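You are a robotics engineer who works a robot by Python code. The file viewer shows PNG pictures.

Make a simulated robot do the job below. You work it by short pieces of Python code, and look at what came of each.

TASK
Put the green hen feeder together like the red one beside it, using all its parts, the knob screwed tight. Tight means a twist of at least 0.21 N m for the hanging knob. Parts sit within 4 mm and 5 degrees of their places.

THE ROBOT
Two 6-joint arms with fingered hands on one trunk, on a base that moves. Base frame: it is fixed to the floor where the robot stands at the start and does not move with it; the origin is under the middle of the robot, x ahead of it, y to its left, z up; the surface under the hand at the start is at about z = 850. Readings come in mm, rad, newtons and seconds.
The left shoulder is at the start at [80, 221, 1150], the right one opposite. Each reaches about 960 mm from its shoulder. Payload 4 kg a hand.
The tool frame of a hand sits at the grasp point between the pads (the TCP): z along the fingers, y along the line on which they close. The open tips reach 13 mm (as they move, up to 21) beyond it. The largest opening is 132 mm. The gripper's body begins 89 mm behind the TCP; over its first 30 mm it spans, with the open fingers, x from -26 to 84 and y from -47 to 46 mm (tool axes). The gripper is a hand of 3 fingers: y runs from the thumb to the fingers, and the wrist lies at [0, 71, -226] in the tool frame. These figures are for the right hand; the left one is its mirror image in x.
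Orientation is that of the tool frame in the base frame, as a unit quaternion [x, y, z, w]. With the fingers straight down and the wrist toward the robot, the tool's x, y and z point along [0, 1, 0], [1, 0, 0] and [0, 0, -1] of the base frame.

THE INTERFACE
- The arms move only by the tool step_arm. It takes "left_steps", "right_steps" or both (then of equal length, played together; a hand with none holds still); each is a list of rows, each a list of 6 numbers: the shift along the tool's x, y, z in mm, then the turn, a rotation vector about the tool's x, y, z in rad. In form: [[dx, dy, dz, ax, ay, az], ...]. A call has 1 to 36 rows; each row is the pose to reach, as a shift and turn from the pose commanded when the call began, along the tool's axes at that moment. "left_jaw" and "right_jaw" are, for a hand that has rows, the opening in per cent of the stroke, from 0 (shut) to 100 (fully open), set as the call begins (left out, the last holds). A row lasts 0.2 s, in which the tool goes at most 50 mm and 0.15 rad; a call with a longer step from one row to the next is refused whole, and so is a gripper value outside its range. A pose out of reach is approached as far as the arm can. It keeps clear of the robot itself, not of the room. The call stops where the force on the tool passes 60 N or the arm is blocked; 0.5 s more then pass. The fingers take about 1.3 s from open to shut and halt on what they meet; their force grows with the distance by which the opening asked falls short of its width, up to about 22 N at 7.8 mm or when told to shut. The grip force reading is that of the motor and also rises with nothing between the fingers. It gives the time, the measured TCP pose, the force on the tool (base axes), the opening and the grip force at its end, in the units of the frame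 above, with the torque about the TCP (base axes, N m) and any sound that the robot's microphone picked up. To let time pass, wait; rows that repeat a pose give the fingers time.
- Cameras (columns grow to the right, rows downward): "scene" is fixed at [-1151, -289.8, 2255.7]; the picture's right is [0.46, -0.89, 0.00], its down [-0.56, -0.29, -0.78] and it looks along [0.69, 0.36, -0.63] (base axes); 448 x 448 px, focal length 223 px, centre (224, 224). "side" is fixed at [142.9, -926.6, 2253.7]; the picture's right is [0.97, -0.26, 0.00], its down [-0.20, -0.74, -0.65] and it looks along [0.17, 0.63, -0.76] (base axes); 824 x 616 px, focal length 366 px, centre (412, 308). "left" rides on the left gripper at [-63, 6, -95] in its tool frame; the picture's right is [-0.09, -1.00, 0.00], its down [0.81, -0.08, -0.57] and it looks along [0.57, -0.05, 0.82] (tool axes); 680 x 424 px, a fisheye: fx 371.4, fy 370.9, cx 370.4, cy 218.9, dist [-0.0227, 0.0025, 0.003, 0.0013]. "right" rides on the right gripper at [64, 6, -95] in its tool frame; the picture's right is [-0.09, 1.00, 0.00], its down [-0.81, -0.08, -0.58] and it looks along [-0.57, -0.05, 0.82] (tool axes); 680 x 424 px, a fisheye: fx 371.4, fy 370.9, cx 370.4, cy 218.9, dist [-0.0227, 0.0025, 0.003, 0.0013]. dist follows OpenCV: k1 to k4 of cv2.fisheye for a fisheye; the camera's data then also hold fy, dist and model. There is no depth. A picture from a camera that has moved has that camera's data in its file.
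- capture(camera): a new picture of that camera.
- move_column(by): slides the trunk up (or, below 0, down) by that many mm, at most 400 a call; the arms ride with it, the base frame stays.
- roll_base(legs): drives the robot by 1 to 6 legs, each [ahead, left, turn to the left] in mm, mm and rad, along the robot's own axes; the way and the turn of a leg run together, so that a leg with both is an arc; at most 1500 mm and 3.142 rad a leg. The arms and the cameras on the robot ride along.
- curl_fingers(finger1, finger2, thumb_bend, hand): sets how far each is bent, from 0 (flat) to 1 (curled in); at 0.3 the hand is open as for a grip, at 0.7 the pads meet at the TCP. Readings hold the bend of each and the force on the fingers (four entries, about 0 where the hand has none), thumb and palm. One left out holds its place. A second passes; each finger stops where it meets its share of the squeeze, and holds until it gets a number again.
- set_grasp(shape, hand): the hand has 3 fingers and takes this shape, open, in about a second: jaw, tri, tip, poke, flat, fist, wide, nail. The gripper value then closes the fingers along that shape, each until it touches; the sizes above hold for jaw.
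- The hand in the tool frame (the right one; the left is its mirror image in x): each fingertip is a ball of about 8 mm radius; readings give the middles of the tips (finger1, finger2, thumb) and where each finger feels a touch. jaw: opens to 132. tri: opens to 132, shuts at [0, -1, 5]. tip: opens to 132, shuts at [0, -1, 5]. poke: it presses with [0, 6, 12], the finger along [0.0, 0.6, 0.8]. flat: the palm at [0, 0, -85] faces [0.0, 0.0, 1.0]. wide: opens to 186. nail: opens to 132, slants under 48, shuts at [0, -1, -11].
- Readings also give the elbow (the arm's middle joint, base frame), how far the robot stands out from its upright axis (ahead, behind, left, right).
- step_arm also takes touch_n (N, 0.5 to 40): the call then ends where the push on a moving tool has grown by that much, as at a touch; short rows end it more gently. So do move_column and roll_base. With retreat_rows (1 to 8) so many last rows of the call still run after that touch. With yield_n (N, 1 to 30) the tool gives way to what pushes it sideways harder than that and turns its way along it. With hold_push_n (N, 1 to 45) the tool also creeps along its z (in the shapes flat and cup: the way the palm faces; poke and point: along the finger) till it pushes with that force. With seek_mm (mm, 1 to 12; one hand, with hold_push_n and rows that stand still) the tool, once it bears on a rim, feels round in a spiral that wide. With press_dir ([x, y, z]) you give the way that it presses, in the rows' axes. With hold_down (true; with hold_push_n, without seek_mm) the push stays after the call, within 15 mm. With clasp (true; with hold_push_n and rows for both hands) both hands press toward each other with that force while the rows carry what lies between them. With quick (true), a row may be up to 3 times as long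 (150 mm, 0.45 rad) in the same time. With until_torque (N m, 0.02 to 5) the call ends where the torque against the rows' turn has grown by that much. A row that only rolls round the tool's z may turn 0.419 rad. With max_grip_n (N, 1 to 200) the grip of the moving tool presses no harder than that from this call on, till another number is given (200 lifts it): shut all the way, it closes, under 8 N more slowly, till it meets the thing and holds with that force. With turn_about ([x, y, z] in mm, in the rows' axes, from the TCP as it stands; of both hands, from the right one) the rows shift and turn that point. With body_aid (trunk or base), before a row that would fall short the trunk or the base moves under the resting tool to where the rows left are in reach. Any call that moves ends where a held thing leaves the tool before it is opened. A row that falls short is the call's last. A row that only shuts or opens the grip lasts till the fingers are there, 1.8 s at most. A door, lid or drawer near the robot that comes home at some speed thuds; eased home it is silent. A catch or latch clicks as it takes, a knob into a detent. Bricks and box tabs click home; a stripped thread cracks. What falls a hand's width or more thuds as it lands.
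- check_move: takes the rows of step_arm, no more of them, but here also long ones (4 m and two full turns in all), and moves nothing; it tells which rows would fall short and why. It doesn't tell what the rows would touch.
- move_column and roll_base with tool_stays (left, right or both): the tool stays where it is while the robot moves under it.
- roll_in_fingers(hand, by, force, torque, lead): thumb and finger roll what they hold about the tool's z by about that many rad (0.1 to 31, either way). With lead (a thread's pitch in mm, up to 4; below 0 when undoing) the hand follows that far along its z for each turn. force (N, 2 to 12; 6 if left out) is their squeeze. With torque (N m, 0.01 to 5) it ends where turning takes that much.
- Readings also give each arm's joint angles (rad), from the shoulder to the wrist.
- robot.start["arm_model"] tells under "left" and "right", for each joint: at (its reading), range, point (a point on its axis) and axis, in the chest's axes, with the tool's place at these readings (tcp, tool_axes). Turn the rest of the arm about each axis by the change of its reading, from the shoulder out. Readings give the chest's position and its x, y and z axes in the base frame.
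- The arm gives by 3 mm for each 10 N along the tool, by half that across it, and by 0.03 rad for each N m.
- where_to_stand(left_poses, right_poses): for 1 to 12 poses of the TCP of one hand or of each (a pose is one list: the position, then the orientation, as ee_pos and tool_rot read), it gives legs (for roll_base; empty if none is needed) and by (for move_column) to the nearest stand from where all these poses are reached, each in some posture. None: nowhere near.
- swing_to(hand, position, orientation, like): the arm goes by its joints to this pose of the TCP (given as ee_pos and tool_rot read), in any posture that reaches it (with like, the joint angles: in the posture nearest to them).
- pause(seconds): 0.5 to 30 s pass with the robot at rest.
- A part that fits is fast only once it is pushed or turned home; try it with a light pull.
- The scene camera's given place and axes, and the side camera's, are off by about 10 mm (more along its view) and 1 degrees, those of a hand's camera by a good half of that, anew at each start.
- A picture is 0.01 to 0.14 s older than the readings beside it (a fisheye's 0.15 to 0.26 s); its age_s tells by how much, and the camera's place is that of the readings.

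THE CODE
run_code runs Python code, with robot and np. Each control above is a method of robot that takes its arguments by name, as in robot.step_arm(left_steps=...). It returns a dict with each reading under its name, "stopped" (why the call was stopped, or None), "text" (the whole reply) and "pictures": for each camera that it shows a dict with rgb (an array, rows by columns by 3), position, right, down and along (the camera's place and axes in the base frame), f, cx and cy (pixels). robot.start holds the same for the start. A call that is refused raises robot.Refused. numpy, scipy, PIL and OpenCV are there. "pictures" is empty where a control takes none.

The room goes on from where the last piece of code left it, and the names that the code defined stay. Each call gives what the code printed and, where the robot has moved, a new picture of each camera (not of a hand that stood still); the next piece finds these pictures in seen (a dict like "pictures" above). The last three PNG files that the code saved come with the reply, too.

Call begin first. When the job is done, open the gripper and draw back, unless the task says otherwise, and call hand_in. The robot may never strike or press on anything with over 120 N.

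Request:
begin()

```text
The code runs in /workdir/runs/start0.
t: 0.0
left_ee_pos: [688.8, 443.5, 606.3]
left_tool_rot: [0.685, 0.686, 0.225, 0.103]
left_wrist_force: [0.0, -0.2, 0.1]
left_ft_torque: [0.0, 0.02, -0.02]
left_gripper_width: 131.8
left_grip_force: 0.1
left_shape: jaw
left_bend: [0.3, 0.3, 0.3]
left_finger forces: [0.0, 0.0, 0.0, 0.0, 0.0, 0.2]
left_fingertips: [[-12.0, 73.4, 5.9], [11.9, 74.3, 5.0], [0.6, -74.7, 4.2]]
left_joint angles: [0.311, 0.637, 0.0, 0.946, -0.218, -1.754, -0.272]
left_elbow: [322.2, 297.6, 873.1]
right_ee_pos: [266.6, -212.7, 1199.9]
right_tool_rot: [0.707, 0.707, -0.001, 0.0]
right_wrist_force: [0.4, 0.9, 0.7]
right_ft_torque: [-0.02, 0.03, 0.0]
right_gripper_width: 131.9
right_grip_force: 0.1
right_shape: jaw
right_bend: [0.3, 0.3, 0.3]
right_finger forces: [0.0, 0.1, 0.1, 0.0, 0.1, 0.0]
right_fingertips: [[11.8, 73.9, 5.0], [-11.5, 74.5, 5.1], [-0.2, -74.4, 4.3]]
right_joint angles: [-0.031, 1.351, 0.0, 2.265, -0.023, 1.972, 0.016]
right_elbow: [454.6, -211.8, 1106.7]
trunk travel left (down, up): [-403.0, 437.0]
robot x, y, heading: [-1.8, -1.0, -0.0]
stands out: [769.0, 290.0, 465.0, 294.0]
chest position: [4.5, 2.2, 1150.7]
chest axes: [[1.0, 0.0, -0.0033], [0.0, 1.0, -0.0005], [0.0033, 0.0005, 1.0]]
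at 0 s; pictures: scene, right, left, side
```

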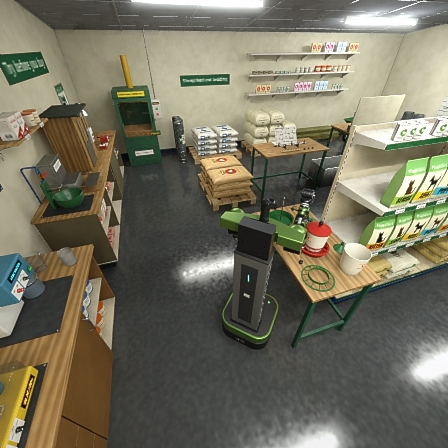

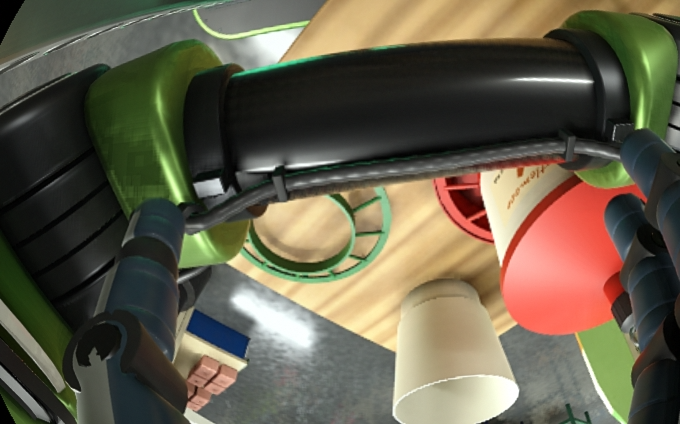

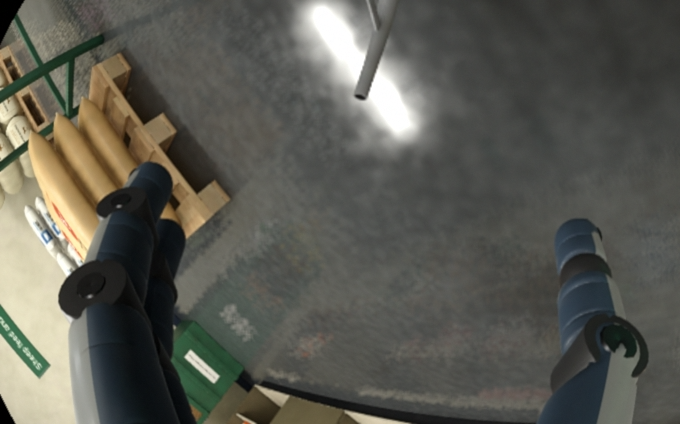

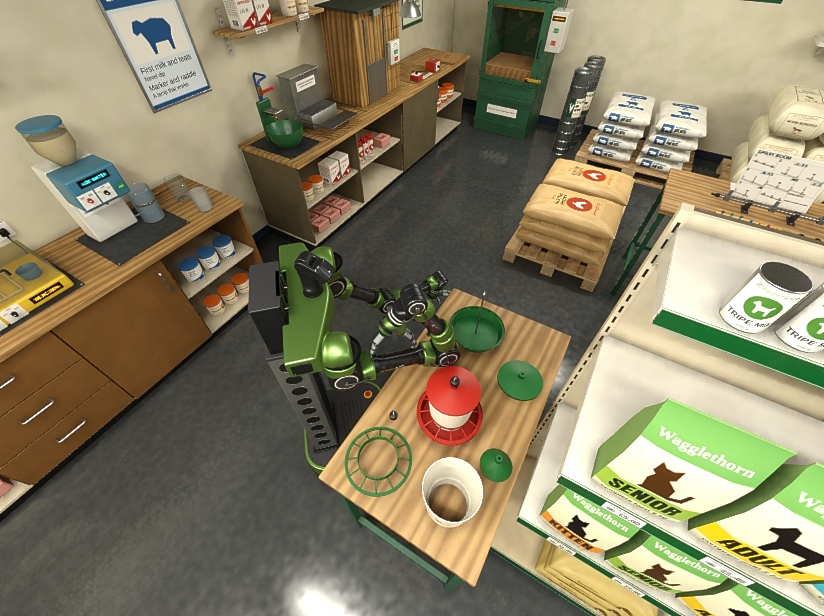

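```python
import numpy as np, cv2
from PIL import Image
s=robot.start
print(s.keys())
for k,v in s['pictures'].items():
    print(k,{a:(b if a!='rgb' else b.shape) for a,b in v.items()})
print(s['arm_model'])
def crop(img,x0,y0,x1,y1,sc,name):
    im=Image.fromarray(img[y0:y1,x0:x1]).resize((int((x1-x0)*sc),int((y1-y0)*sc)),Image.LANCZOS); im.save(name)
crop(s['pictures']['side']['rgb'],300,260,600,600,3.5,'a.png')
crop(s['pictures']['scene']['rgb'],200,170,400,360,5,'b.png')
```

```text
dict_keys(['stopped', 'text', 't', 'left_ee_pos', 'left_tool_rot', 'left_wrist_force', 'left_ft_torque', 'left_gripper_width', 'left_grip_force', 'left_shape', 'left_bend', 'left_finger forces', 'left_fingertips', 'left_joint angles', 'left_elbow', 'right_ee_pos', 'right_tool_rot', 'right_wrist_force', 'right_ft_torque', 'right_gripper_width', 'right_grip_force', 'right_shape', 'right_bend', 'right_finger forces', 'right_fingertips', 'right_joint angles', 'right_elbow', 'trunk travel left (down, up)', 'robot x, y, heading', 'stands out', 'chest position', 'chest axes', 'pictures', 'arm_model'])
scene {'position': array([-1151. ,  -289.8,  2255.7]), 'right': array([ 0.46  , -0.8879,  0.    ]), 'down': array([-0.5599, -0.2901, -0.7762]), 'along': array([ 0.6892,  0.3571, -0.6305]), 'f': 222.8, 'cx': 224.0, 'cy': 224.0, 'age_s': 0.125, 'rgb': (448, 448, 3)}
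right {'position': array([ 271. , -149.7, 1294.3]), 'right': array([ 9.957e-01, -9.230e-02, -8.000e-04]), 'down': array([-0.075 , -0.8141,  0.5759]), 'along': array([-0.0538, -0.5734, -0.8175]), 'f': 371.4, 'cx': 370.4, 'cy': 218.9, 'fy': 370.9, 'dist': array([-0.0227,  0.0025,  0.003 ,  0.0013]), 'model': 'fisheye', 'age_s': 0.224, 'rgb': (424, 680, 3)}
left {'position': array([654.2, 364.4, 681.5]), 'right': array([-0.8847, -0.0515, -0.4634]), 'down': array([-0.3578,  0.7122,  0.6039]), 'along': array([ 0.2989,  0.7001, -0.6485]), 'f': 371.4, 'cx': 370.4, 'cy': 218.9, 'fy': 370.9, 'dist': array([-0.0227,  0.0025,  0.003 ,  0.0013]), 'model': 'fisheye', 'age_s': 0.217, 'rgb': (424, 680, 3)}
side {'position': array([ 142.9, -926.6, 2253.7]), 'right': array([ 0.9662, -0.2578,  0.    ]), 'down': array([-0.1963, -0.7358, -0.6481]), 'along': array([ 0.1671,  0.6262, -0.7616]), 'f': 366.4, 'cx': 412.0, 'cy': 308.0, 'age_s': 0.116, 'rgb': (616, 824, 3)}
{'left': {'at': [0.31032, 0.63739, 0.0, 0.94649, -0.21817, -1.75371, -0.27314], 'range': [[-1.8675, 1.8675], [-1.15192, 2.16421], [0.0, 0.0], [0.03491, 2.56563], [-2.86234, 2.86234], [-2.00713, 2.00713], [-3.00197, 3.00197]], 'point': [[75.9, 220.2, 104.1], [76.3, 220.2, 0.5], [140.3, 240.7, -89.7], [318.7, 297.8, -277.4], [423.5, 331.4, -313.6], [644.9, 402.4, -309.8], [629.3, 413.0, -377.2]], 'axis': [[-0.0033, -0.0005, 1.0], [0.3054, -0.9522, 0.0005], [0.0, 0.0, 0.0], [0.3054, -0.9522, 0.0005], [-0.9521, -0.3053, -0.0164], [0.3016, -0.9287, -0.216], [0.223, -0.1515, 0.963]], 'slides': [False, False, False, False, False, False, False], 'tcp': [684.8, 442.4, -539.4], 'tool_axes': [[-0.0404, 0.9856, 0.1644], [0.8894, -0.0396, 0.4553], [0.4553, 0.1646, -0.875]]}, 'right': {'at': [-0.03176, 1.35019, 0.0, 2.26456, -0.02217, 1.97257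, 0.01571], 'range': [[-1.8675, 1.8675], [-1.15192, 2.16421], [0.0, 0.0], [0.03491, 2.56563], [-2.86234, 2.86234], [-2.00713, 2.00713], [-3.00197, 3.00197]], 'point': [[75.9, -221.5, 103.9], [76.3, -221.4, 0.3], [186.1, -217.9, -24.0], [450.4, -209.5, -43.6], [434.0, -210.1, 71.1], [327.4, -213.6, 277.8], [282.7, -213.5, 223.9]], 'axis': [[0.0033, 0.0005, -1.0], [0.0318, -0.9995, -0.0004], [0.0, 0.0, 0.0], [0.0318, -0.9995, -0.0004], [-0.4583, -0.015, 0.8887], [0.0121, -0.9999, -0.0106], [-0.6387, 0.0004, -0.7695]], 'slides': [False, False, False, False, False, False, False], 'tcp': [257.9, -213.4, 51.8], 'tool_axes': [[0.0, 1.0, 0.0006], [1.0, 0.0, 0.0054], [0.0054, 0.0006, -1.0]]}}
at 0 s; pictures: a.png, b.png
```

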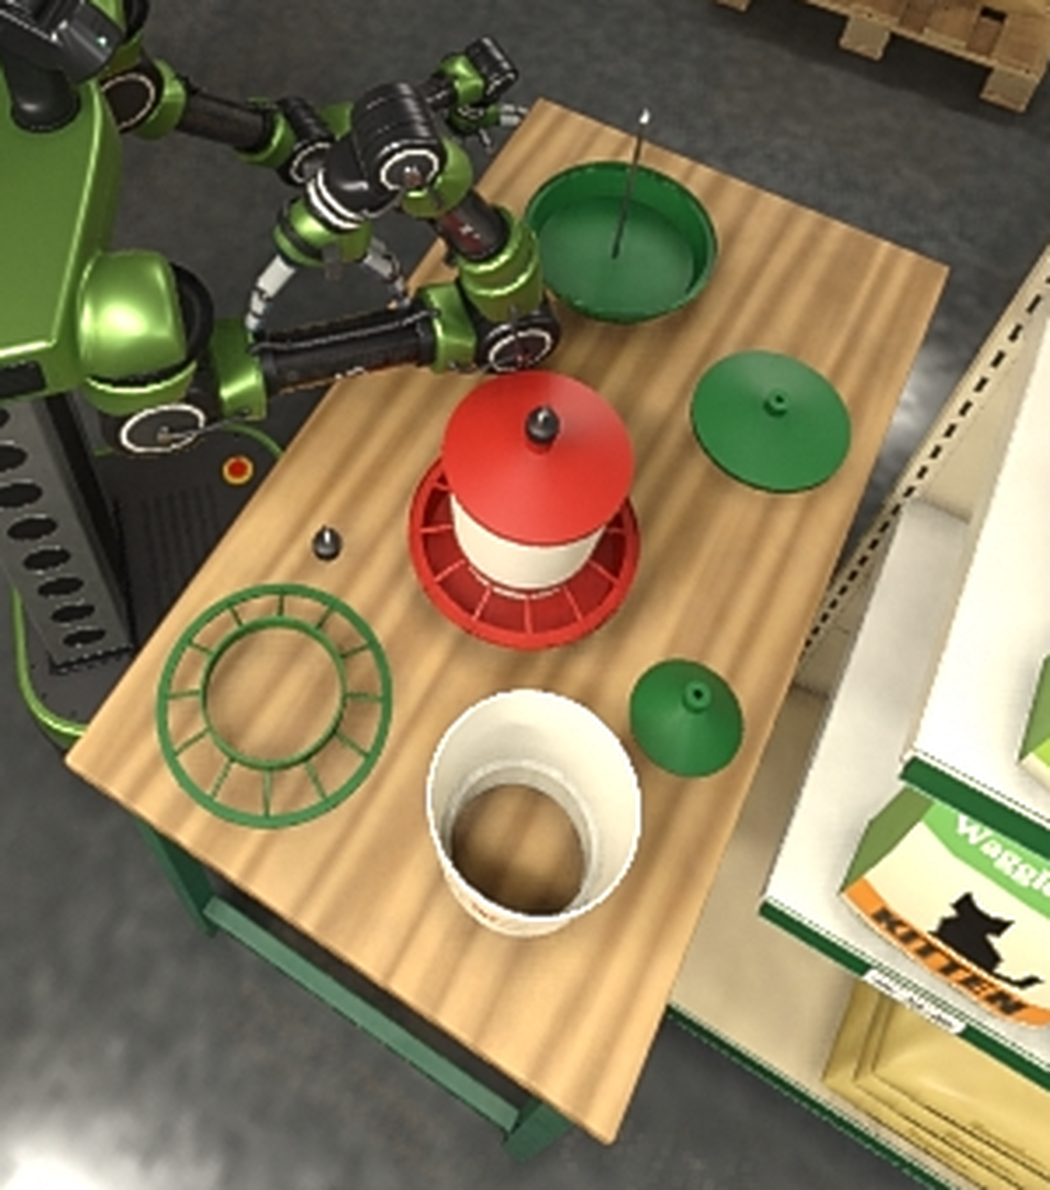

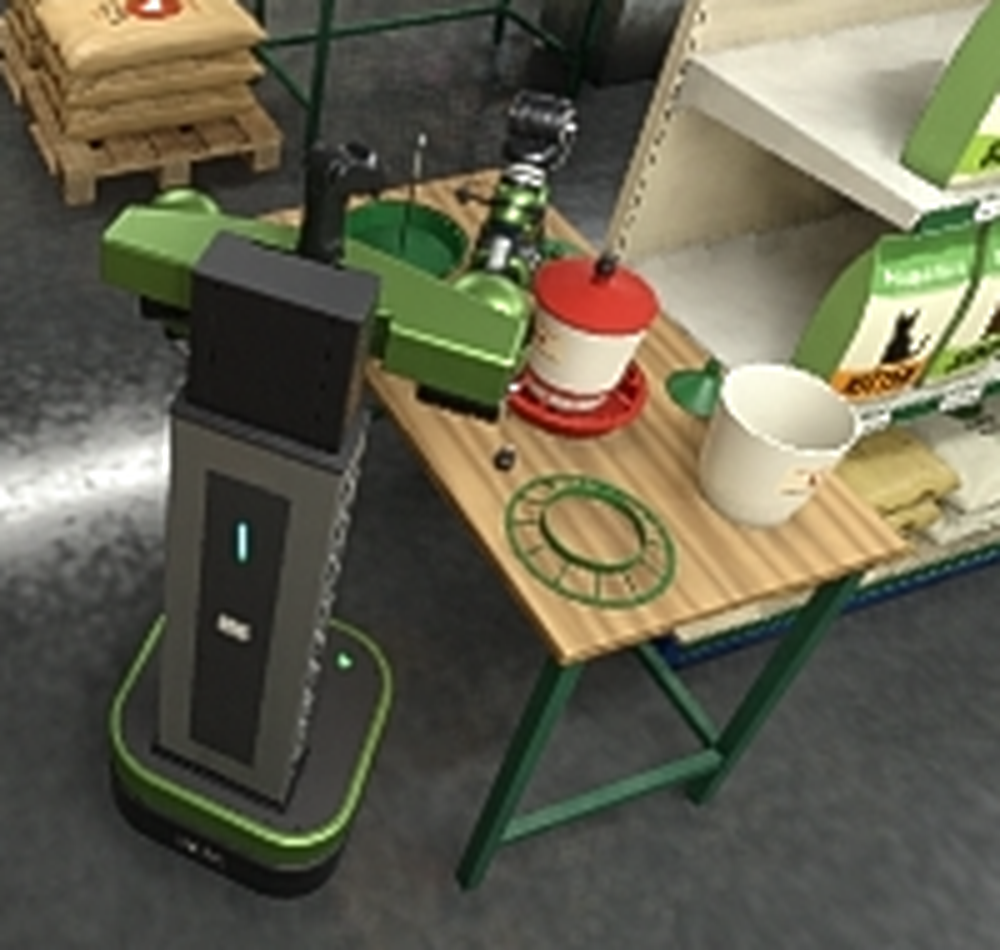

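```python
from scipy.spatial.transform import Rotation as R
np.set_printoptions(precision=1,suppress=True,linewidth=150)
def ray(p,u,v):
    if p.get('model')=='fisheye':
        K=np.array([[p['f'],0,p['cx']],[0,p['fy'],p['cy']],[0,0,1.]])
        xd=(u-p['cx'])/p['f']; yd=(v-p['cy'])/p['fy']; td=np.hypot(xd,yd); k=p['dist']; t=td
        for _ in range(20):
            f=t*(1+k[0]*t**2+k[1]*t**4+k[2]*t**6+k[3]*t**8)-td
            df=1+3*k[0]*t**2+5*k[1]*t**4+7*k[2]*t**6+9*k[3]*t**8
            t-=f/df
        s_=np.sin(t)/max(td,1e-9)
        d=p['right']*xd*s_+p['down']*yd*s_+p['along']*np.cos(t)
    else:
        d=p['right']*(u-p['cx'])/p['f']+p['down']*(v-p['cy'])/p['f']+p['along']
    return d/np.linalg.norm(d)
def proj(p,X):
    X=np.atleast_2d(X)-p['position']; x=X@p['right']; y=X@p['down']; z=X@p['along']
    if p.get('model')=='fisheye':
        r=np.hypot(x,y); t=np.arctan2(r,z); k=p['dist']
        td=t*(1+k[0]*t**2+k[1]*t**4+k[2]*t**6+k[3]*t**8)
        return np.stack([p['cx']+p['f']*td*x/np.maximum(r,1e-9),p['cy']+p['fy']*td*y/np.maximum(r,1e-9)],1)
    return np.stack([p['cx']+p['f']*x/z,p['cy']+p['f']*y/z],1)
def onz(p,u,v,z):
    d=ray(p,u,v); return p['position']+d*(z-p['position'][2])/d[2]
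def tri(obs):
    A=np.zeros((3,3)); b=np.zeros(3)
    for p,u,v in obs:
        d=ray(p,u,v); M=np.eye(3)-np.outer(d,d); A+=M; b+=M@p['position']
    X=np.linalg.solve(A,b)
    return X,[float(np.linalg.norm(np.cross(X-p['position'],ray(p,u,v)))) for p,u,v in obs]
S=s['pictures']['side']; C=s['pictures']['scene']
sa=lambda x,y:(300+x/3.5,260+y/3.5)
sb=lambda x,y:(200+x/5,170+y/5)
for n,(x,y) in dict(c1=(68,762),c2=(612,1143),c3=(948,268),c4=(540,98),pan=(616,255),ring=(275,705),knob=(327,548),hop=(520,850),cone=(686,718),lid=(771,422),red=(524,540)).items():
    print(n,onz(S,*sa(x,y),850))
print('rod top',tri([(S,*sa(645,115)),(C,*sb(422,138))]))
print('red knob',tri([(S,*sa(542,420)),(C,*sb(606,264))]))
print('knob',tri([(S,*sa(327,545)),(C,*sb(505,459))]))
print('c1',tri([(S,*sa(68,762)),(C,*sb(560,660))]))
print('c2',tri([(S,*sa(612,1143)),(C,*sb(912,547))]))
print('hop top',tri([(S,*sa(534,805)),(C,*sb(788,410))]))
```

```text
c1 [ -79.1 -463.2  850. ]
c2 [ 348.4 -901.4  850. ]
c3 [1129.3 -136.6  850. ]
c4 [702.1 303.9 850. ]
pan [704.9  -0.9 850. ]
ring [ 138.5 -462.4  850. ]
knob [ 231.2 -306.6  850. ]
hop [ 344.8 -661.2  850. ]
cone [ 554. -587.  850.]
lid [ 795.5 -289.   850. ]
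red [ 452.7 -355.7  850. ]
rod top (array([ 718. ,   26.6, 1106.7]), [6.265182885620497, 6.265182885620471])
red knob (array([ 452.9, -346.7, 1125.5]), [6.735792999197566, 6.735792999197512])
knob (array([ 235.3, -294.1,  846.8]), [7.487846572270174, 7.487846572270225])
c1 (array([ -81.2, -447. ,  820.2]), [6.7386704572169105, 6.73867045721692])
c2 (array([ 353.9, -893.3,  838.4]), [8.703668729356604, 8.703668729356556])
hop top (array([ 347.1, -654.7, 1030.4]), [10.561794336254382, 10.561794336254431])
at 0 s; pictures: none, as the robot has not moved
```

```python
from scipy.optimize import least_squares
AM=s['arm_model']
last=s
def fk(hand,q,full=False):
    m=AM[hand]; Rm=np.eye(3); t=np.zeros(3); pts=[]
    for i in range(7):
        p=np.array(m['point'][i]); ax=np.array(m['axis'][i])
        pts.append(Rm@p+t)
        if np.linalg.norm(ax)<0.5: continue
        ax=ax/np.linalg.norm(ax)
        Ri=R.from_rotvec(ax*(q[i]-m['at'][i])).as_matrix()
        t=Rm@(p-Ri@p)+t; Rm=Rm@Ri
    T=R.from_matrix(np.array(m['tool_axes']).T).as_matrix()
    P=Rm@np.array(m['tcp'])+t
    return (P,Rm@T,np.array(pts)) if full else (P,Rm@T)
def chest(r=None):
    r=r or last
    return np.array(r['chest position']),np.array(r['chest axes']).T
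def pose(hand,r=None):
    r=r or last
    return np.array(r[hand+'_ee_pos']),R.from_quat(r[hand+'_tool_rot']).as_matrix()
for h in ('left','right'):
    P,T=fk(h,s[h+'_joint angles']); c,A=chest()
    print(h,c+A@P,pose(h)[0], R.from_matrix((A@T).T@pose(h)[1]).as_rotvec()*57.3)
    print(fk(h,[0]*7,True))
def show(r,hands=('left','right')):
    global last
    last=r
    print('t',r['t'],'stopped',r['stopped'],'base',r['robot x, y, heading'],'chest z',r['chest position'][2])
    for h in hands:
        print(' ',h,r[h+'_ee_pos'],r[h+'_tool_rot'],'F',r[h+'_wrist_force'],'T',r[h+'_ft_torque'],'w',r[h+'_gripper_width'],'g',r[h+'_grip_force'],'q',r[h+'_joint angles'])
r=robot.move_column(by=380); show(r); print(r['text'])
```

```text
left [687.  444.7 608.4] [688.8 443.5 606.3] [0.1 0.1 0.1]
(array([ 170.2,  220.7, -934.4]), array([[ 0. ,  0.8,  0.6],
       [ 1. , -0. ,  0. ],
       [ 0. ,  0.6, -0.8]]), array([[  75.9,  220.2,  104.1],
       [  76.3,  220.2,    0.5],
       [  76.6,  220.3, -112. ],
       [ 115.4,  220.4, -374.3],
       [  77.8,  220.4, -483.9],
       [  78.6,  220.6, -716.4],
       [  78.8,  220.6, -786.4]]))
right [ 262.4 -211.2 1201.9] [ 266.6 -212.7 1199.9] [ 0.2 -0.1 -0.1]
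(array([ 170. , -220.9, -934.7]), array([[-0. ,  0.8,  0.6],
       [ 1. , -0. ,  0. ],
       [ 0. ,  0.6, -0.8]]), array([[  75.9, -221.5,  103.9],
       [  76.3, -221.4,    0.3],
       [  76.6, -221.3, -112.2],
       [ 115.4, -221.2, -374.5],
       [  77.7, -221.2, -484.1],
       [  78.4, -221.1, -716.7],
       [  78.7, -221. , -786.7]]))
t 5.3 stopped None base [-1.8, -1.0, -0.0] chest z 1528.6
  left [690.2, 442.9, 984.6] [0.685, 0.686, 0.223, 0.103] F [0.5, 0.2, -0.4] T [0.0, 0.01, -0.04] w 131.8 g 0.1 q [0.311, 0.634, 0.0, 0.958, -0.218, -1.763, -0.276]
  right [266.7, -213.0, 1580.3] [0.707, 0.707, -0.001, 0.001] F [0.8, -1.0, -0.4] T [-0.01, -0.02, 0.01] w 131.9 g 0.2 q [-0.031, 1.354, 0.0, 2.262, -0.021, 1.969, 0.016]
t: 5.3
left_ee_pos: [690.2, 442.9, 984.6]
left_tool_rot: [0.685, 0.686, 0.223, 0.103]
left_wrist_force: [0.5, 0.2, -0.4]
left_ft_torque: [0.0, 0.01, -0.04]
left_gripper_width: 131.8
left_grip_force: 0.1
left_shape: jaw
left_bend: [0.3, 0.3, 0.3]
left_finger forces: [0.0, 0.0, 0.0, 0.1, 0.0, 0.0]
left_fingertips: [[-12.0, 73.4, 5.9], [11.9, 74.3, 5.0], [0.6, -74.7, 4.2]]
left_joint angles: [0.311, 0.634, 0.0, 0.958, -0.218, -1.763, -0.276]
left_elbow: [320.9, 300.8, 1250.5]
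right_ee_pos: [266.7, -213.0, 1580.3]
right_tool_rot: [0.707, 0.707, -0.001, 0.001]
right_wrist_force: [0.8, -1.0, -0.4]
right_ft_torque: [-0.01, -0.02, 0.01]
right_gripper_width: 131.9
right_grip_force: 0.2
right_shape: jaw
right_bend: [0.3, 0.3, 0.3]
right_finger forces: [0.0, 0.0, 0.1, 0.1, 0.1, 0.0]
right_fingertips: [[11.8, 73.9, 5.0], [-11.5, 74.5, 5.1], [-0.2, -74.4, 4.3]]
right_joint angles: [-0.031, 1.354, 0.0, 2.262, -0.021, 1.969, 0.016]
right_elbow: [452.4, -210.2, 1485.7]
trunk travel left (down, up): [-783.0, 57.0]
robot x, y, heading: [-1.8, -1.0, -0.0]
stands out: [769.0, 290.0, 465.0, 294.0]
chest position: [5.3, 0.2, 1528.6]
chest axes: [[1.0, 0.0, -0.0033], [0.0, 1.0, -0.0006], [0.0033, 0.0006, 1.0]]
at 5 s; pictures: scene, right, left, side
```

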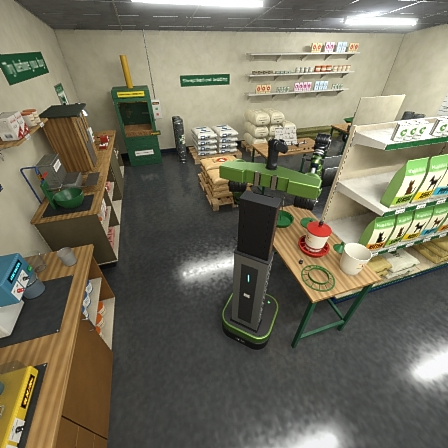

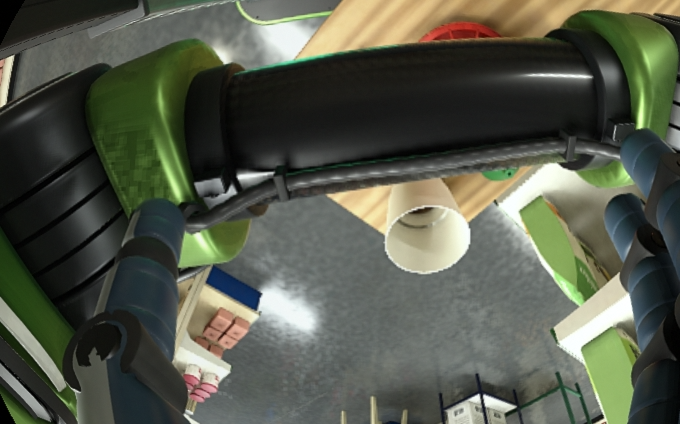

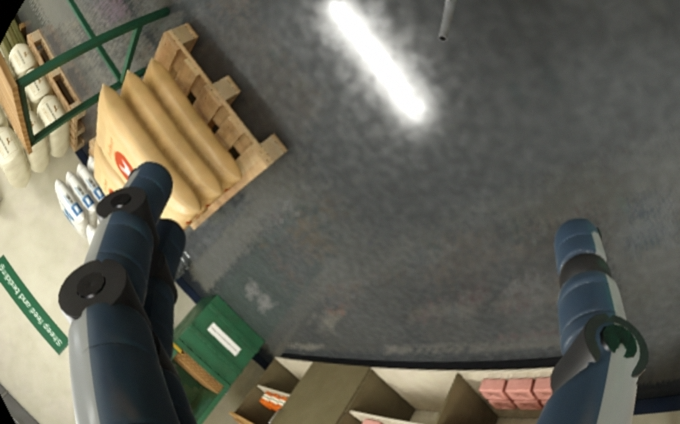

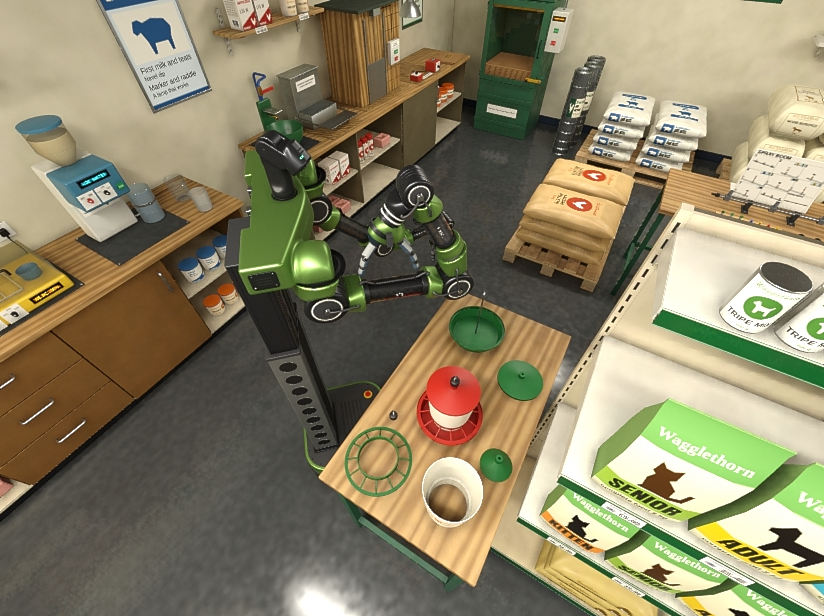

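```python
IDX=[0,1,3,4,5,6]
def ik(hand,P,T,c=None,A=None,q0=None,n=24):
    if c is None: c,A=chest()
    Pl=A.T@(np.array(P)-c); Tl=A.T@T
    rg=np.array(AM[hand]['range'])[IDX]
    def res(x):
        q=np.zeros(7); q[IDX]=x; p,t=fk(hand,q)
        return np.r_[(p-Pl)/200,R.from_matrix(t.T@Tl).as_rotvec()]
    sols=[]; rng=np.random.default_rng(0)
    starts=[np.clip(np.array(q0)[IDX],rg[:,0]+1e-4,rg[:,1]-1e-4)] if q0 is not None else [rng.uniform(rg[:,0],rg[:,1])*0.8+0.1*(rg[:,0]+rg[:,1]) for _ in range(n)]
    for x0 in starts:
        o=least_squares(res,x0,bounds=(rg[:,0],rg[:,1]),max_nfev=40)
        if o.cost<1e-6:
            q=np.zeros(7); q[IDX]=o.x
            if not any(np.abs(q-z).max()<0.05 for z in sols): sols.append(q)
    return sols
def margin(hand,q):
    rg=np.array(AM[hand]['range'])[IDX]; x=np.array(q)[IDX]
    return float(np.min(np.minimum(x-rg[:,0],rg[:,1]-x)))
def frame(z,y):
    z=np.array(z,float); z/=np.linalg.norm(z); y=np.array(y,float); y-=z*(y@z); y/=np.linalg.norm(y)
    return np.stack([np.cross(y,z),y,z],1)
def quat(T): return R.from_matrix(T).as_quat().tolist()
def rows_to(hand,P,T=None,step=40,astep=0.12,r=None,nmin=1):
    p0,T0=pose(hand,r)
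    if T is None: T=T0
    d=T0.T@(np.array(P,float)-p0); w=R.from_matrix(T0.T@T).as_rotvec()
    n=int(max(nmin,np.ceil(np.linalg.norm(d)/step),np.ceil(np.linalg.norm(w)/astep)))
    return [np.r_[d*k/n,w*k/n].tolist() for k in range(1,n+1)]
def go(hand,P,T=None,step=40,astep=0.12,hold=1,jaw=None,quiet=False,**kw):
    rows=rows_to(hand,P,T,step,astep)
    assert len(rows)<=36,len(rows)
    rows=(rows+[rows[-1]]*hold)[:36]
    a={hand+'_steps':rows}
    if jaw is not None: a[hand+'_jaw']=jaw
    r=robot.step_arm(**a,**kw)
    global last
    last=r
    if not quiet or r['stopped']: show(r,(hand,))
    extra=[l for l in r['text'].split('\n') if ':' not in l.split(' ')[0] and not l.startswith(('left_','right_','trunk','robot x','stands','chest'))]
    if extra and not quiet: print('   ',extra)
    return r
def chk(hand,P,T=None):
    rows=rows_to(hand,P,T)
    return robot.check_move(**{hand+'_steps':rows})['text']
np.set_printoptions(precision=2,suppress=True,linewidth=150)
p,T=pose('left'); print(T)
for P,T2 in [([480,400,1250],T),([480,350,1300],frame([0.5,0,-0.87],[0,-1,0])),([480,350,1300],frame([0.5,0,-0.87],[0,1,0])),([550,350,1300],frame([0.7,0,-0.7],[0,1,0]))]:
    print(P,[ (q,round(margin('left',q),2)) for q in ik('left',P,T2,n=12)])
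```

```text
[[-0.04  0.89  0.45]
 [ 0.99 -0.04  0.16]
 [ 0.16  0.45 -0.88]]
[480, 400, 1250] []
[480, 350, 1300] []
[480, 350, 1300] []
[550, 350, 1300] [(array([ 0.58,  0.33,  0.  ,  2.26,  1.15, -1.99,  1.54]), 0.01), (array([ 0.58,  0.33,  0.  ,  2.26, -1.99,  1.99, -1.6 ]), 0.02)]
at 5 s; pictures: none, as the robot has not moved
```

```python
Z={h:fk(h,[0]*7,True) for h in ('left','right')}
def axes0(hand):
    m=AM[hand]; Rm=np.eye(3); out=[]
    for i in range(7):
        ax=np.array(m['axis'][i]); out.append(Rm@ax)
        if np.linalg.norm(ax)<0.5: continue
        Rm=Rm@R.from_rotvec(ax/np.linalg.norm(ax)*(0-m['at'][i])).as_matrix()
    return np.array(out)
AX={h:axes0(h) for h in Z}
print(AX)
Rz=lambda a:R.from_rotvec([0,0,a]).as_matrix()
Ry=lambda a:R.from_rotvec([0,a,0]).as_matrix()
Rx=lambda a:R.from_rotvec([a,0,0]).as_matrix()
def aik(hand,P,T,c=None,A=None):
    if c is None: c,A=chest()
    Pl=A.T@(np.array(P,float)-c); Tl=A.T@T
    p0,T0,pts=Z[hand]; ax=AX[hand]
    W=Pl+Tl@(T0.T@(pts[5]-p0)); d=W-pts[1]
    yaw=np.arctan2(d[1],d[0]); rr=np.hypot(d[0],d[1])
    u=pts[3]-pts[1]; f=pts[5]-pts[3]
    L1=np.hypot(u[0],u[2]); L2=np.hypot(f[0],f[2]); a1=np.arctan2(u[0],-u[2]); a2=np.arctan2(f[0],-f[2])
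    D=np.hypot(rr,d[2]); ce=(D*D-L1*L1-L2*L2)/(2*L1*L2)
    if abs(ce)>1: return []
    e=np.arccos(ce); b=np.arctan2(rr,-d[2])-np.arctan2(L2*np.sin(e),L1+L2*np.cos(e))
    q2=b-a1; q4=e+a1-a2
    M=(Rz(yaw)@Ry(-(q2+q4))).T@Tl@T0.T
    al,be,ga=R.from_matrix(M).as_euler('ZYZ')
    out=[]; wr=lambda x:(x+np.pi)%(2*np.pi)-np.pi
    for a_,b_,g_ in ((al,be,ga),(al+np.pi,-be,ga+np.pi)):
        q=np.array([yaw*np.sign(ax[0][2]),q2,0,q4,wr(a_)*np.sign(ax[4][2]),b_*np.sign(ax[5][1]),wr(g_)*np.sign(ax[6][2])])
        out.append(q)
    return out
for h in Z: print(aik(h,*pose(h)),last[h+'_joint angles'])
def best(hand,P,T,c=None,A=None):
    o=aik(hand,P,T,c,A)
    if not o: return None,-9
    m=[margin(hand,q) for q in o]; i=int(np.argmax(m)); return o[i],m[i]
print(where:=None)
```

```text
{'left': array([[-0., -0.,  1.],
       [ 0., -1., -0.],
       [ 0.,  0.,  0.],
       [ 0., -1., -0.],
       [-0., -0.,  1.],
       [-0., -1., -0.],
       [-0., -0.,  1.]]), 'right': array([[ 0.,  0., -1.],
       [ 0., -1., -0.],
       [ 0.,  0.,  0.],
       [ 0., -1., -0.],
       [ 0.,  0., -1.],
       [ 0., -1., -0.],
       [ 0.,  0., -1.]])}
[array([ 0.31,  0.65,  0.  ,  0.92, -0.22, -1.74, -0.27]), array([0.31, 0.65, 0.  , 0.92, 2.92, 1.74, 2.87])] [0.311, 0.634, 0.0, 0.958, -0.218, -1.763, -0.276]
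[array([-0.03,  1.35,  0.  ,  2.25,  3.12, -1.98, -3.12]), array([-0.03,  1.35,  0.  ,  2.25, -0.02,  1.98,  0.02])] [-0.031, 1.354, 0.0, 2.262, -0.021, 1.969, 0.016]
None
at 5 s; pictures: none, as the robot has not moved
```

```python
def wfk(hand,q,c=None,A=None):
    if c is None: c,A=chest()
    p,T,pts=fk(hand,q,True); return c+A@p,A@T,pts@A.T+c
P,T,pts=wfk('left',[0.6,0.2,0,1.75,-0.2,-1.0,-0.27]); print(P,T,pts)
print(chk('left',P,T))
r=go('left',P,T)
```

```text
[ 634.92  603.04 1202.47] [[-0.45  0.16  0.88]
 [ 0.8  -0.36  0.47]
 [ 0.39  0.92  0.03]] [[  81.54  220.46 1632.32]
 [  81.61  220.42 1528.72]
 [ 100.01  233.02 1418.47]
 [ 173.76  283.45 1168.79]
 [ 269.28  348.81 1174.  ]
 [ 447.57  470.79 1260.06]
 [ 487.6   512.34 1220.45]]
every row is in reach
left fingertips at the last pose, as now bent (base frame): [[653.0, 569.0, 1268.0], [642.0, 588.0, 1278.0], [624.0, 632.0, 1136.0]]
t 8.5 stopped None base [-1.8, -1.0, -0.0] chest z 1528.3
  left [631.8, 602.3, 1204.0] [0.471, 0.511, 0.678, 0.24] F [-0.1, 0.0, -0.2] T [0.01, -0.01, 0.0] w 131.8 g 0.1 q [0.604, 0.188, 0.0, 1.775, -0.192, -1.009, -0.281]
    ["left joints allow a turn about the tool's z of: [2.269, -3.316]"]
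at 9 s; pictures: scene, left, side
```

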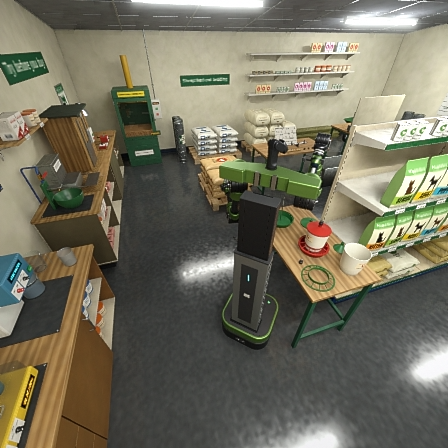

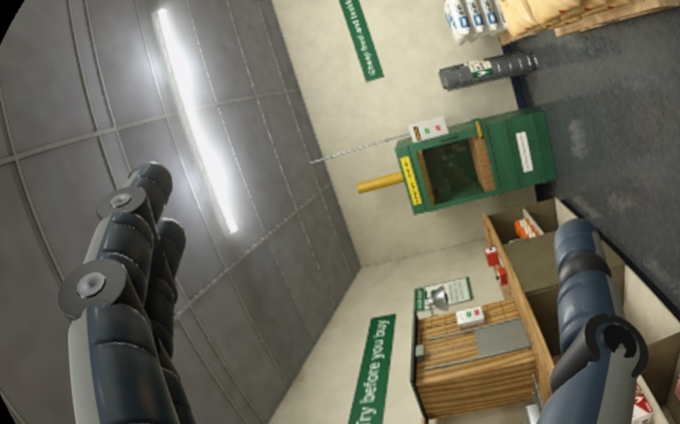

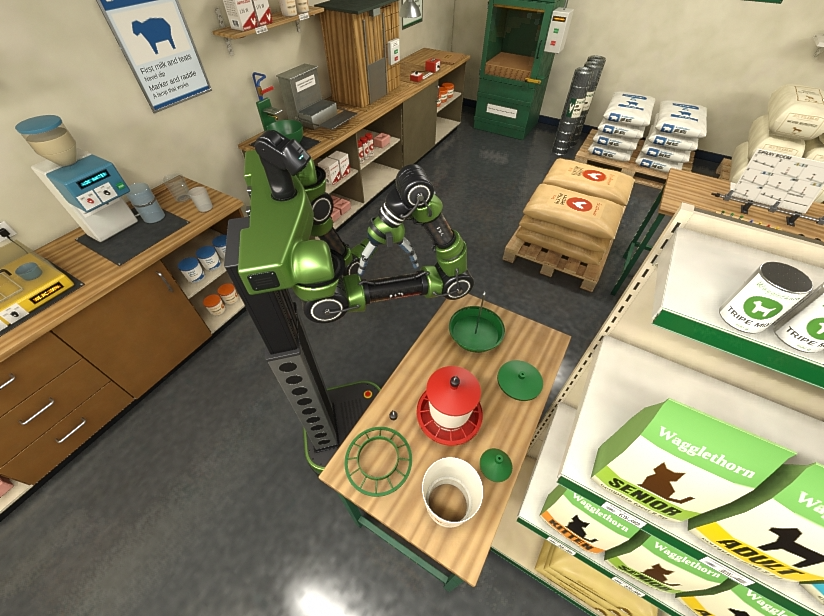

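```python
r=robot.roll_base(legs=[[73,211,0],[0,0,-0.794]]); show(r)
H=-0.794
ea=np.array([np.cos(H),np.sin(H),0]); el=np.array([-np.sin(H),np.cos(H),0]); ez=np.array([0,0,1.])
TF=np.stack([ea,el,ez],1)
W=lambda a,l,z:TF@np.array([a,l,z],float)
tf=lambda X:np.array(X)@TF
print(tf(chest()[0]))
```

```text
t 12.5 stopped None base [77.5, 214.3, -0.792] chest z 1528.4
  left [946.0, 182.1, 1204.8] [0.631, 0.292, 0.533, 0.483] F [-0.8, 0.1, 0.6] T [-0.02, 0.01, 0.01] w 131.8 g 0.1 q [0.604, 0.188, 0.0, 1.777, -0.188, -1.009, -0.278]
  right [109.1, -127.5, 1579.4] [0.926, 0.378, -0.001, 0.0] F [-0.2, 0.3, 0.2] T [0.02, 0.01, 0.03] w 131.9 g 0.0 q [-0.031, 1.354, 0.0, 2.258, -0.021, 1.972, 0.016]
[ -95.65  202.12 1528.4 ]
at 13 s; pictures: scene, right, left, side
```

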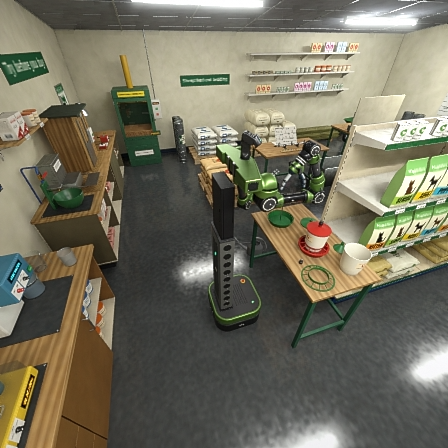

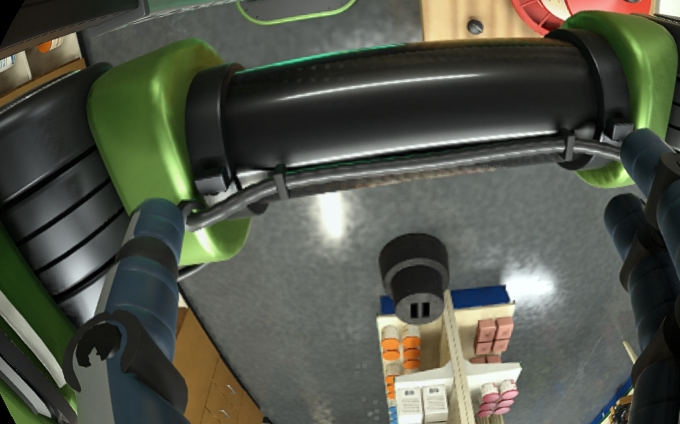

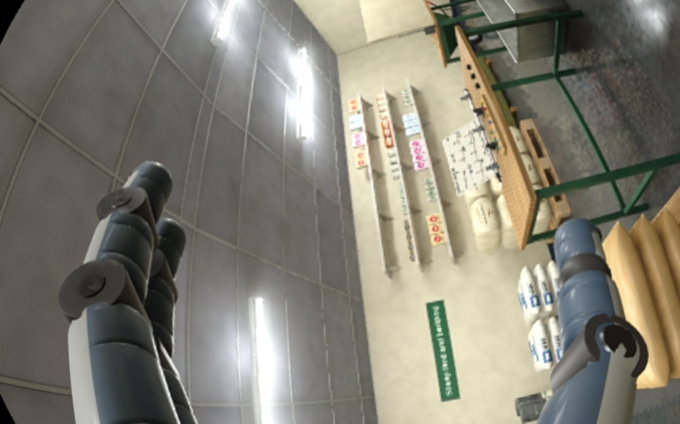

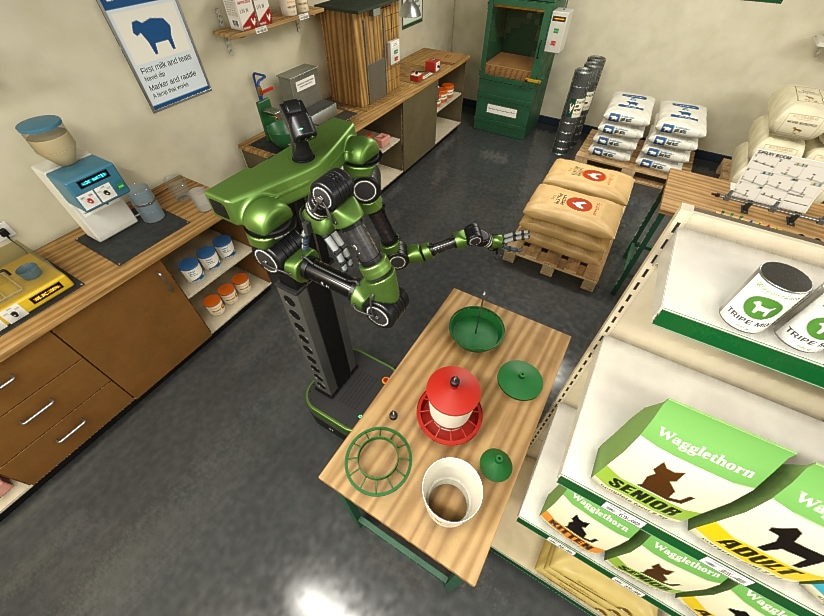

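```python
def ort(yaw,pitch,roll=0,hand='right'):
    yaw,pitch,roll=np.radians([yaw,pitch,roll])
    f=np.cos(yaw)*ea+np.sin(yaw)*el; lft=-np.sin(yaw)*ea+np.cos(yaw)*el
    z=np.cos(pitch)*f-np.sin(pitch)*ez
    T=frame(z,-lft if hand=='right' else lft)
    return T@Rz(roll)
CAM={'right':np.array([64,6,-95.]),'left':np.array([-63,6,-95.])}
for P,T in [(W(300,-20,1250),ort(10,20)),(W(400,50,1250),ort(10,30)),(W(330,74,980),ort(10,-15)),(W(450,450,1250),ort(40,30)),(W(494,503,950),ort(45,25)),(W(806,-16,950),ort(0,25)),(W(380,-50,870),ort(0,90)),(W(494,503,1130),ort(45,90))]:
    print(tf(P),[(q,round(margin('right',q),2)) for q in aik('right',P,T)])
```

```text
[ 300.  -20. 1250.] [(array([ 0.71, -0.51,  0.  ,  2.62,  1.37, -1.75,  0.75]), -0.06), (array([ 0.71, -0.51,  0.  ,  2.62, -1.77,  1.75, -2.39]), -0.06)]
[ 400.   50. 1250.] [(array([ 0.14, -0.18,  0.  ,  2.52,  0.96, -1.52,  1.23]), 0.05), (array([ 0.14, -0.18,  0.  ,  2.52, -2.18,  1.52, -1.91]), 0.05)]
[330.  74. 980.] [(array([ 0.09, -0.36,  0.  ,  1.26,  2.12, -1.27, -0.99]), 0.74), (array([ 0.09, -0.36,  0.  ,  1.26, -1.03,  1.27,  2.15]), 0.74)]
[ 450.  450. 1250.] [(array([-0.67,  0.36,  0.  ,  1.84,  0.77, -1.27,  1.27]), 0.72), (array([-0.67,  0.36,  0.  ,  1.84, -2.37,  1.27, -1.87]), 0.49)]
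[494. 503. 950.] [(array([-0.66,  0.66,  0.  ,  0.37,  1.63, -0.81, -0.16]), 0.33), (array([-0.66,  0.66,  0.  ,  0.37, -1.51,  0.81,  2.98]), 0.02)]
[806. -16. 950.] []
[380. -50. 870.] [(array([ 0.25,  0.1 ,  0.  ,  1.4 ,  0.68, -1.67,  1.33]), 0.34), (array([ 0.25,  0.1 ,  0.  ,  1.4 , -2.46,  1.67, -1.81]), 0.34)]
[ 494.  503. 1130.] []
at 13 s; pictures: none, as the robot has not moved
```

```python
def swing(hand,P,T,like=None):
    global last
    if like is None: like,m=best(hand,P,T)
    r=robot.swing_to(hand=hand,position=list(map(float,P)),orientation=quat(T),like=list(map(float,like))); show(r,(hand,)); return r
views={}
def cap(name,cam='right',save=None,sc=2):
    r=robot.capture(camera=cam); p=r['pictures'][cam]; views[name]=p
    p['tool']=pose(cam if cam in('left','right') else 'right',r) if 'right_ee_pos' in r else pose(cam if cam in('left','right') else 'right')
    if save: crop(p['rgb'],0,0,p['rgb'].shape[1],p['rgb'].shape[0],sc,save)
    return p
P,T=W(450,80,1330),ort(10,25); print(aik('right',P,T))
r=swing('right',P,T,aik('right',P,T)[0])
p=cap('v1',save='a.png')
```

```text
[array([ 0.02,  0.07,  0.  ,  2.5 ,  0.88, -1.54,  1.41]), array([ 0.02,  0.07,  0.  ,  2.5 , -2.27,  1.54, -1.73])]
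Traceback (most recent call last):
  File "code9", line 13, in <module>
    r=swing('right',P,T,aik('right',P,T)[0])
  File "code9", line 5, in swing
    r=robot.swing_to(hand=hand,position=list(map(float,P)),orientation=quat(T),like=list(map(float,like))); show(r,(hand,)); return r
Refused: it found no way there; nothing moved
at 13 s; pictures: scene, side
```

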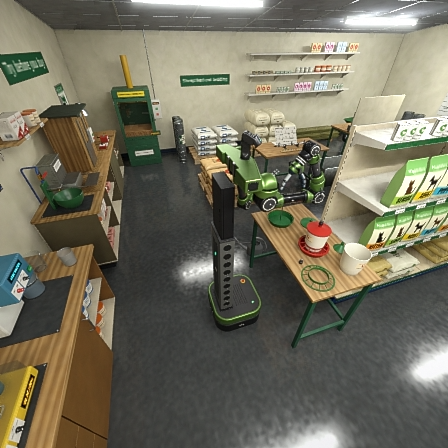

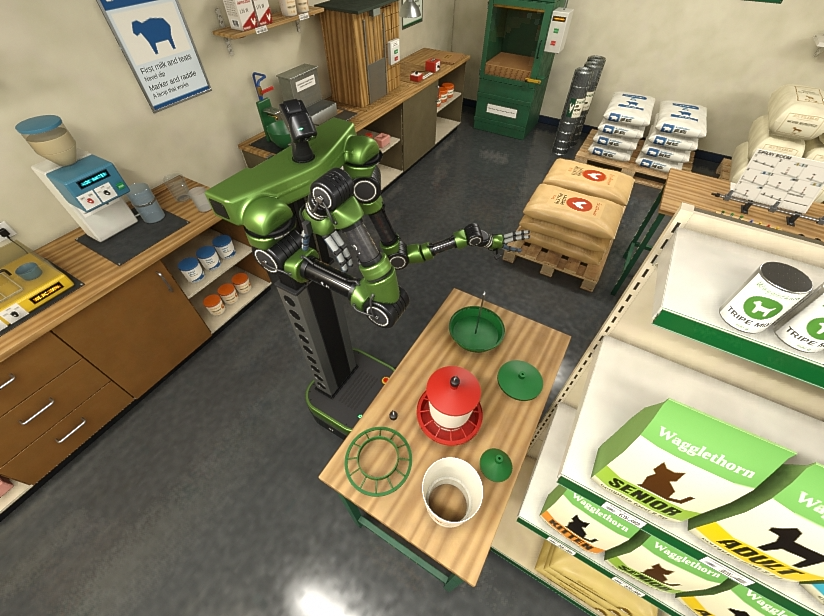

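```python
def jpath(hand,qs,n=400):
    qs=[np.array(last[hand+'_joint angles'])]+[np.array(q,float) for q in qs]
    out=[]
    for a,b in zip(qs[:-1],qs[1:]):
        for t in np.linspace(0,1,n)[1:]: out.append(a+(b-a)*t)
    return qs[0],out
def jrows(hand,qs,step=40,astep=0.12):
    q0,path=jpath(hand,qs,200)
    p0,T0,_=wfk(hand,q0); pl,Tl=p0,T0; way=[]
    for i,q in enumerate(path):
        p,T,pts=wfk(hand,q)
        if np.linalg.norm(p-pl)>step or R.from_matrix(Tl.T@T).magnitude()>astep or i==len(path)-1:
            way.append((p,T,q)); pl,Tl=p,T
    return way
way=jrows('right',[[-0.03,0.3,0,2.2,0,-0.8,0],[0.02,0.2,0,2.2,0.88,-1.4,1.41]])
print(len(way))
for p,T,q in way[::3]: print(tf(p),q)
P,T,_=wfk('right',[-0.03,0.8,0,2.2,0,0.6,0]); print(tf(P))
```

```text
45
[ 143.16  -12.24 1584.16] [-0.03  1.32  0.    2.26 -0.02  1.87  0.02]
[  96.64  -13.21 1611.55] [-0.03  1.21  0.    2.25 -0.02  1.58  0.01]
[  76.01  -13.85 1661.35] [-0.03  1.09  0.    2.24 -0.02  1.29  0.01]
[  88.74  -13.85 1720.1 ] [-0.03  0.98  0.    2.24 -0.01  1.    0.01]
[ 136.18  -13.06 1772.41] [-0.03  0.87  0.    2.23 -0.01  0.7   0.01]
[ 213.25  -11.5  1803.56] [-0.03  0.76  0.    2.23 -0.01  0.41  0.01]
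[ 309.28   -9.35 1802.02] [-0.03  0.65  0.    2.22 -0.01  0.12  0.01]
[ 409.74   -6.91 1761.47] [-0.03  0.54  0.    2.21 -0.   -0.17  0.  ]
[ 498.59   -4.58 1681.88] [-0.03  0.43  0.    2.21 -0.   -0.47  0.  ]
[ 560.95   -2.75 1569.66] [-0.03  0.32  0.    2.2  -0.   -0.76  0.  ]
[ 578.27  -10.69 1520.66] [-0.02  0.28  0.    2.2   0.13 -0.89  0.21]
[ 588.88  -11.24 1476.71] [-0.01  0.27  0.    2.2   0.29 -1.    0.46]
[ 592.63   -0.29 1425.89] [-0.    0.25  0.    2.2   0.45 -1.1   0.72]
[ 585.08   21.6  1373.9 ] [ 0.    0.23  0.    2.2   0.61 -1.21  0.97]
[ 563.57   51.44 1325.58] [ 0.01  0.21  0.    2.2   0.77 -1.32  1.23]
[ 183.28  -13.4  1783.59]
at 13 s; pictures: none, as the robot has not moved
```

```python
def follow(hand,way,chunk=30,**kw):
    global last
    i=0
    while i<len(way):
        p0,T0=pose(hand); rows=[]
        while i<len(way) and len(rows)<chunk:
            p,T=way[i][:2]; w=R.from_matrix(T0.T@T).as_rotvec()
            if np.linalg.norm(w)>2.2 and rows: break
            rows.append(np.r_[T0.T@(p-p0),w].tolist()); i+=1
        rows.append(rows[-1])
        r=robot.step_arm(**{hand+'_steps':rows},**kw); last=r
        err=np.linalg.norm(pose(hand)[0]-p)
        if r['stopped'] or err>15:
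            print('ABORT',err); show(r,(hand,)); print(r['text']); return r
    show(r,(hand,)); return r
way=jrows('right',[[-0.03,0.3,0,2.2,0,-0.8,0],[0.02,0.2,0,2.2,0.88,-1.4,1.41]],35,0.1)
r=follow('right',way,chunk=18)
p=cap('v1',save='a.png')
```

```text
ABORT 220.77132008724237
t 13.9 stopped None base [77.5, 214.3, -0.792] chest z 1528.4
  right [90.0, -110.5, 1586.0] [0.924, 0.378, -0.021, -0.054] F [0.2, 0.9, 0.2] T [0.0, 0.0, 0.03] w 131.9 g 0.1 q [-0.021, 1.34, 0.0, 2.267, -0.017, 1.864, 0.009]
t: 13.9
left_ee_pos: [945.7, 182.1, 1205.1]
left_tool_rot: [0.631, 0.291, 0.532, 0.484]
left_wrist_force: [0.0, 0.5, -0.4]
left_ft_torque: [-0.01, -0.01, 0.0]
left_gripper_width: 131.8
left_grip_force: 0.0
left_shape: jaw
left_bend: [0.3, 0.3, 0.3]
left_finger forces: [0.0, 0.0, 0.0, 0.1, 0.1, 0.0]
left_fingertips: [[-12.0, 73.4, 5.9], [11.9, 74.3, 5.0], [0.6, -74.7, 4.2]]
left_joint angles: [0.604, 0.188, 0.0, 1.777, -0.188, -1.009, -0.279]
left_elbow: [391.2, 288.7, 1165.4]
right_ee_pos: [90.0, -110.5, 1586.0]
right_tool_rot: [0.924, 0.378, -0.021, -0.054]
right_wrist_force: [0.2, 0.9, 0.2]
right_ft_torque: [0.0, 0.0, 0.03]
right_gripper_width: 131.9
right_grip_force: 0.1
right_shape: jaw
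right_bend: [0.3, 0.3, 0.3]
right_finger forces: [0.0, 0.0, 0.1, 0.1, 0.0, 0.0]
right_fingertips: [[11.8, 73.9, 5.0], [-11.5, 74.5, 5.1], [-0.2, -74.4, 4.3]]
right_joint angles: [-0.021, 1.34, 0.0, 2.267, -0.017, 1.864, 0.009]
right_elbow: [239.0, -262.5, 1480.9]
right hand out of reach, approached as far as the arm can: row 2 (row 2: the arm would meet the robot's body; short by 16.0 mm and 0.122 rad)
right joints allow a turn about the tool's z of: [1.571, -1.571]
trunk travel left (down, up): [-781.0, 59.0]
robot x, y, heading: [77.5, 214.3, -0.792]
stands out: [664.0, 290.0, 645.0, 293.0]
chest position: [76.6, 209.5, 1528.4]
chest axes: [[0.7003, -0.7139, -0.0026], [0.7139, 0.7003, -0.0006], [0.0023, -0.0014, 1.0]]
at 14 s; pictures: scene, right, side, a.png
```

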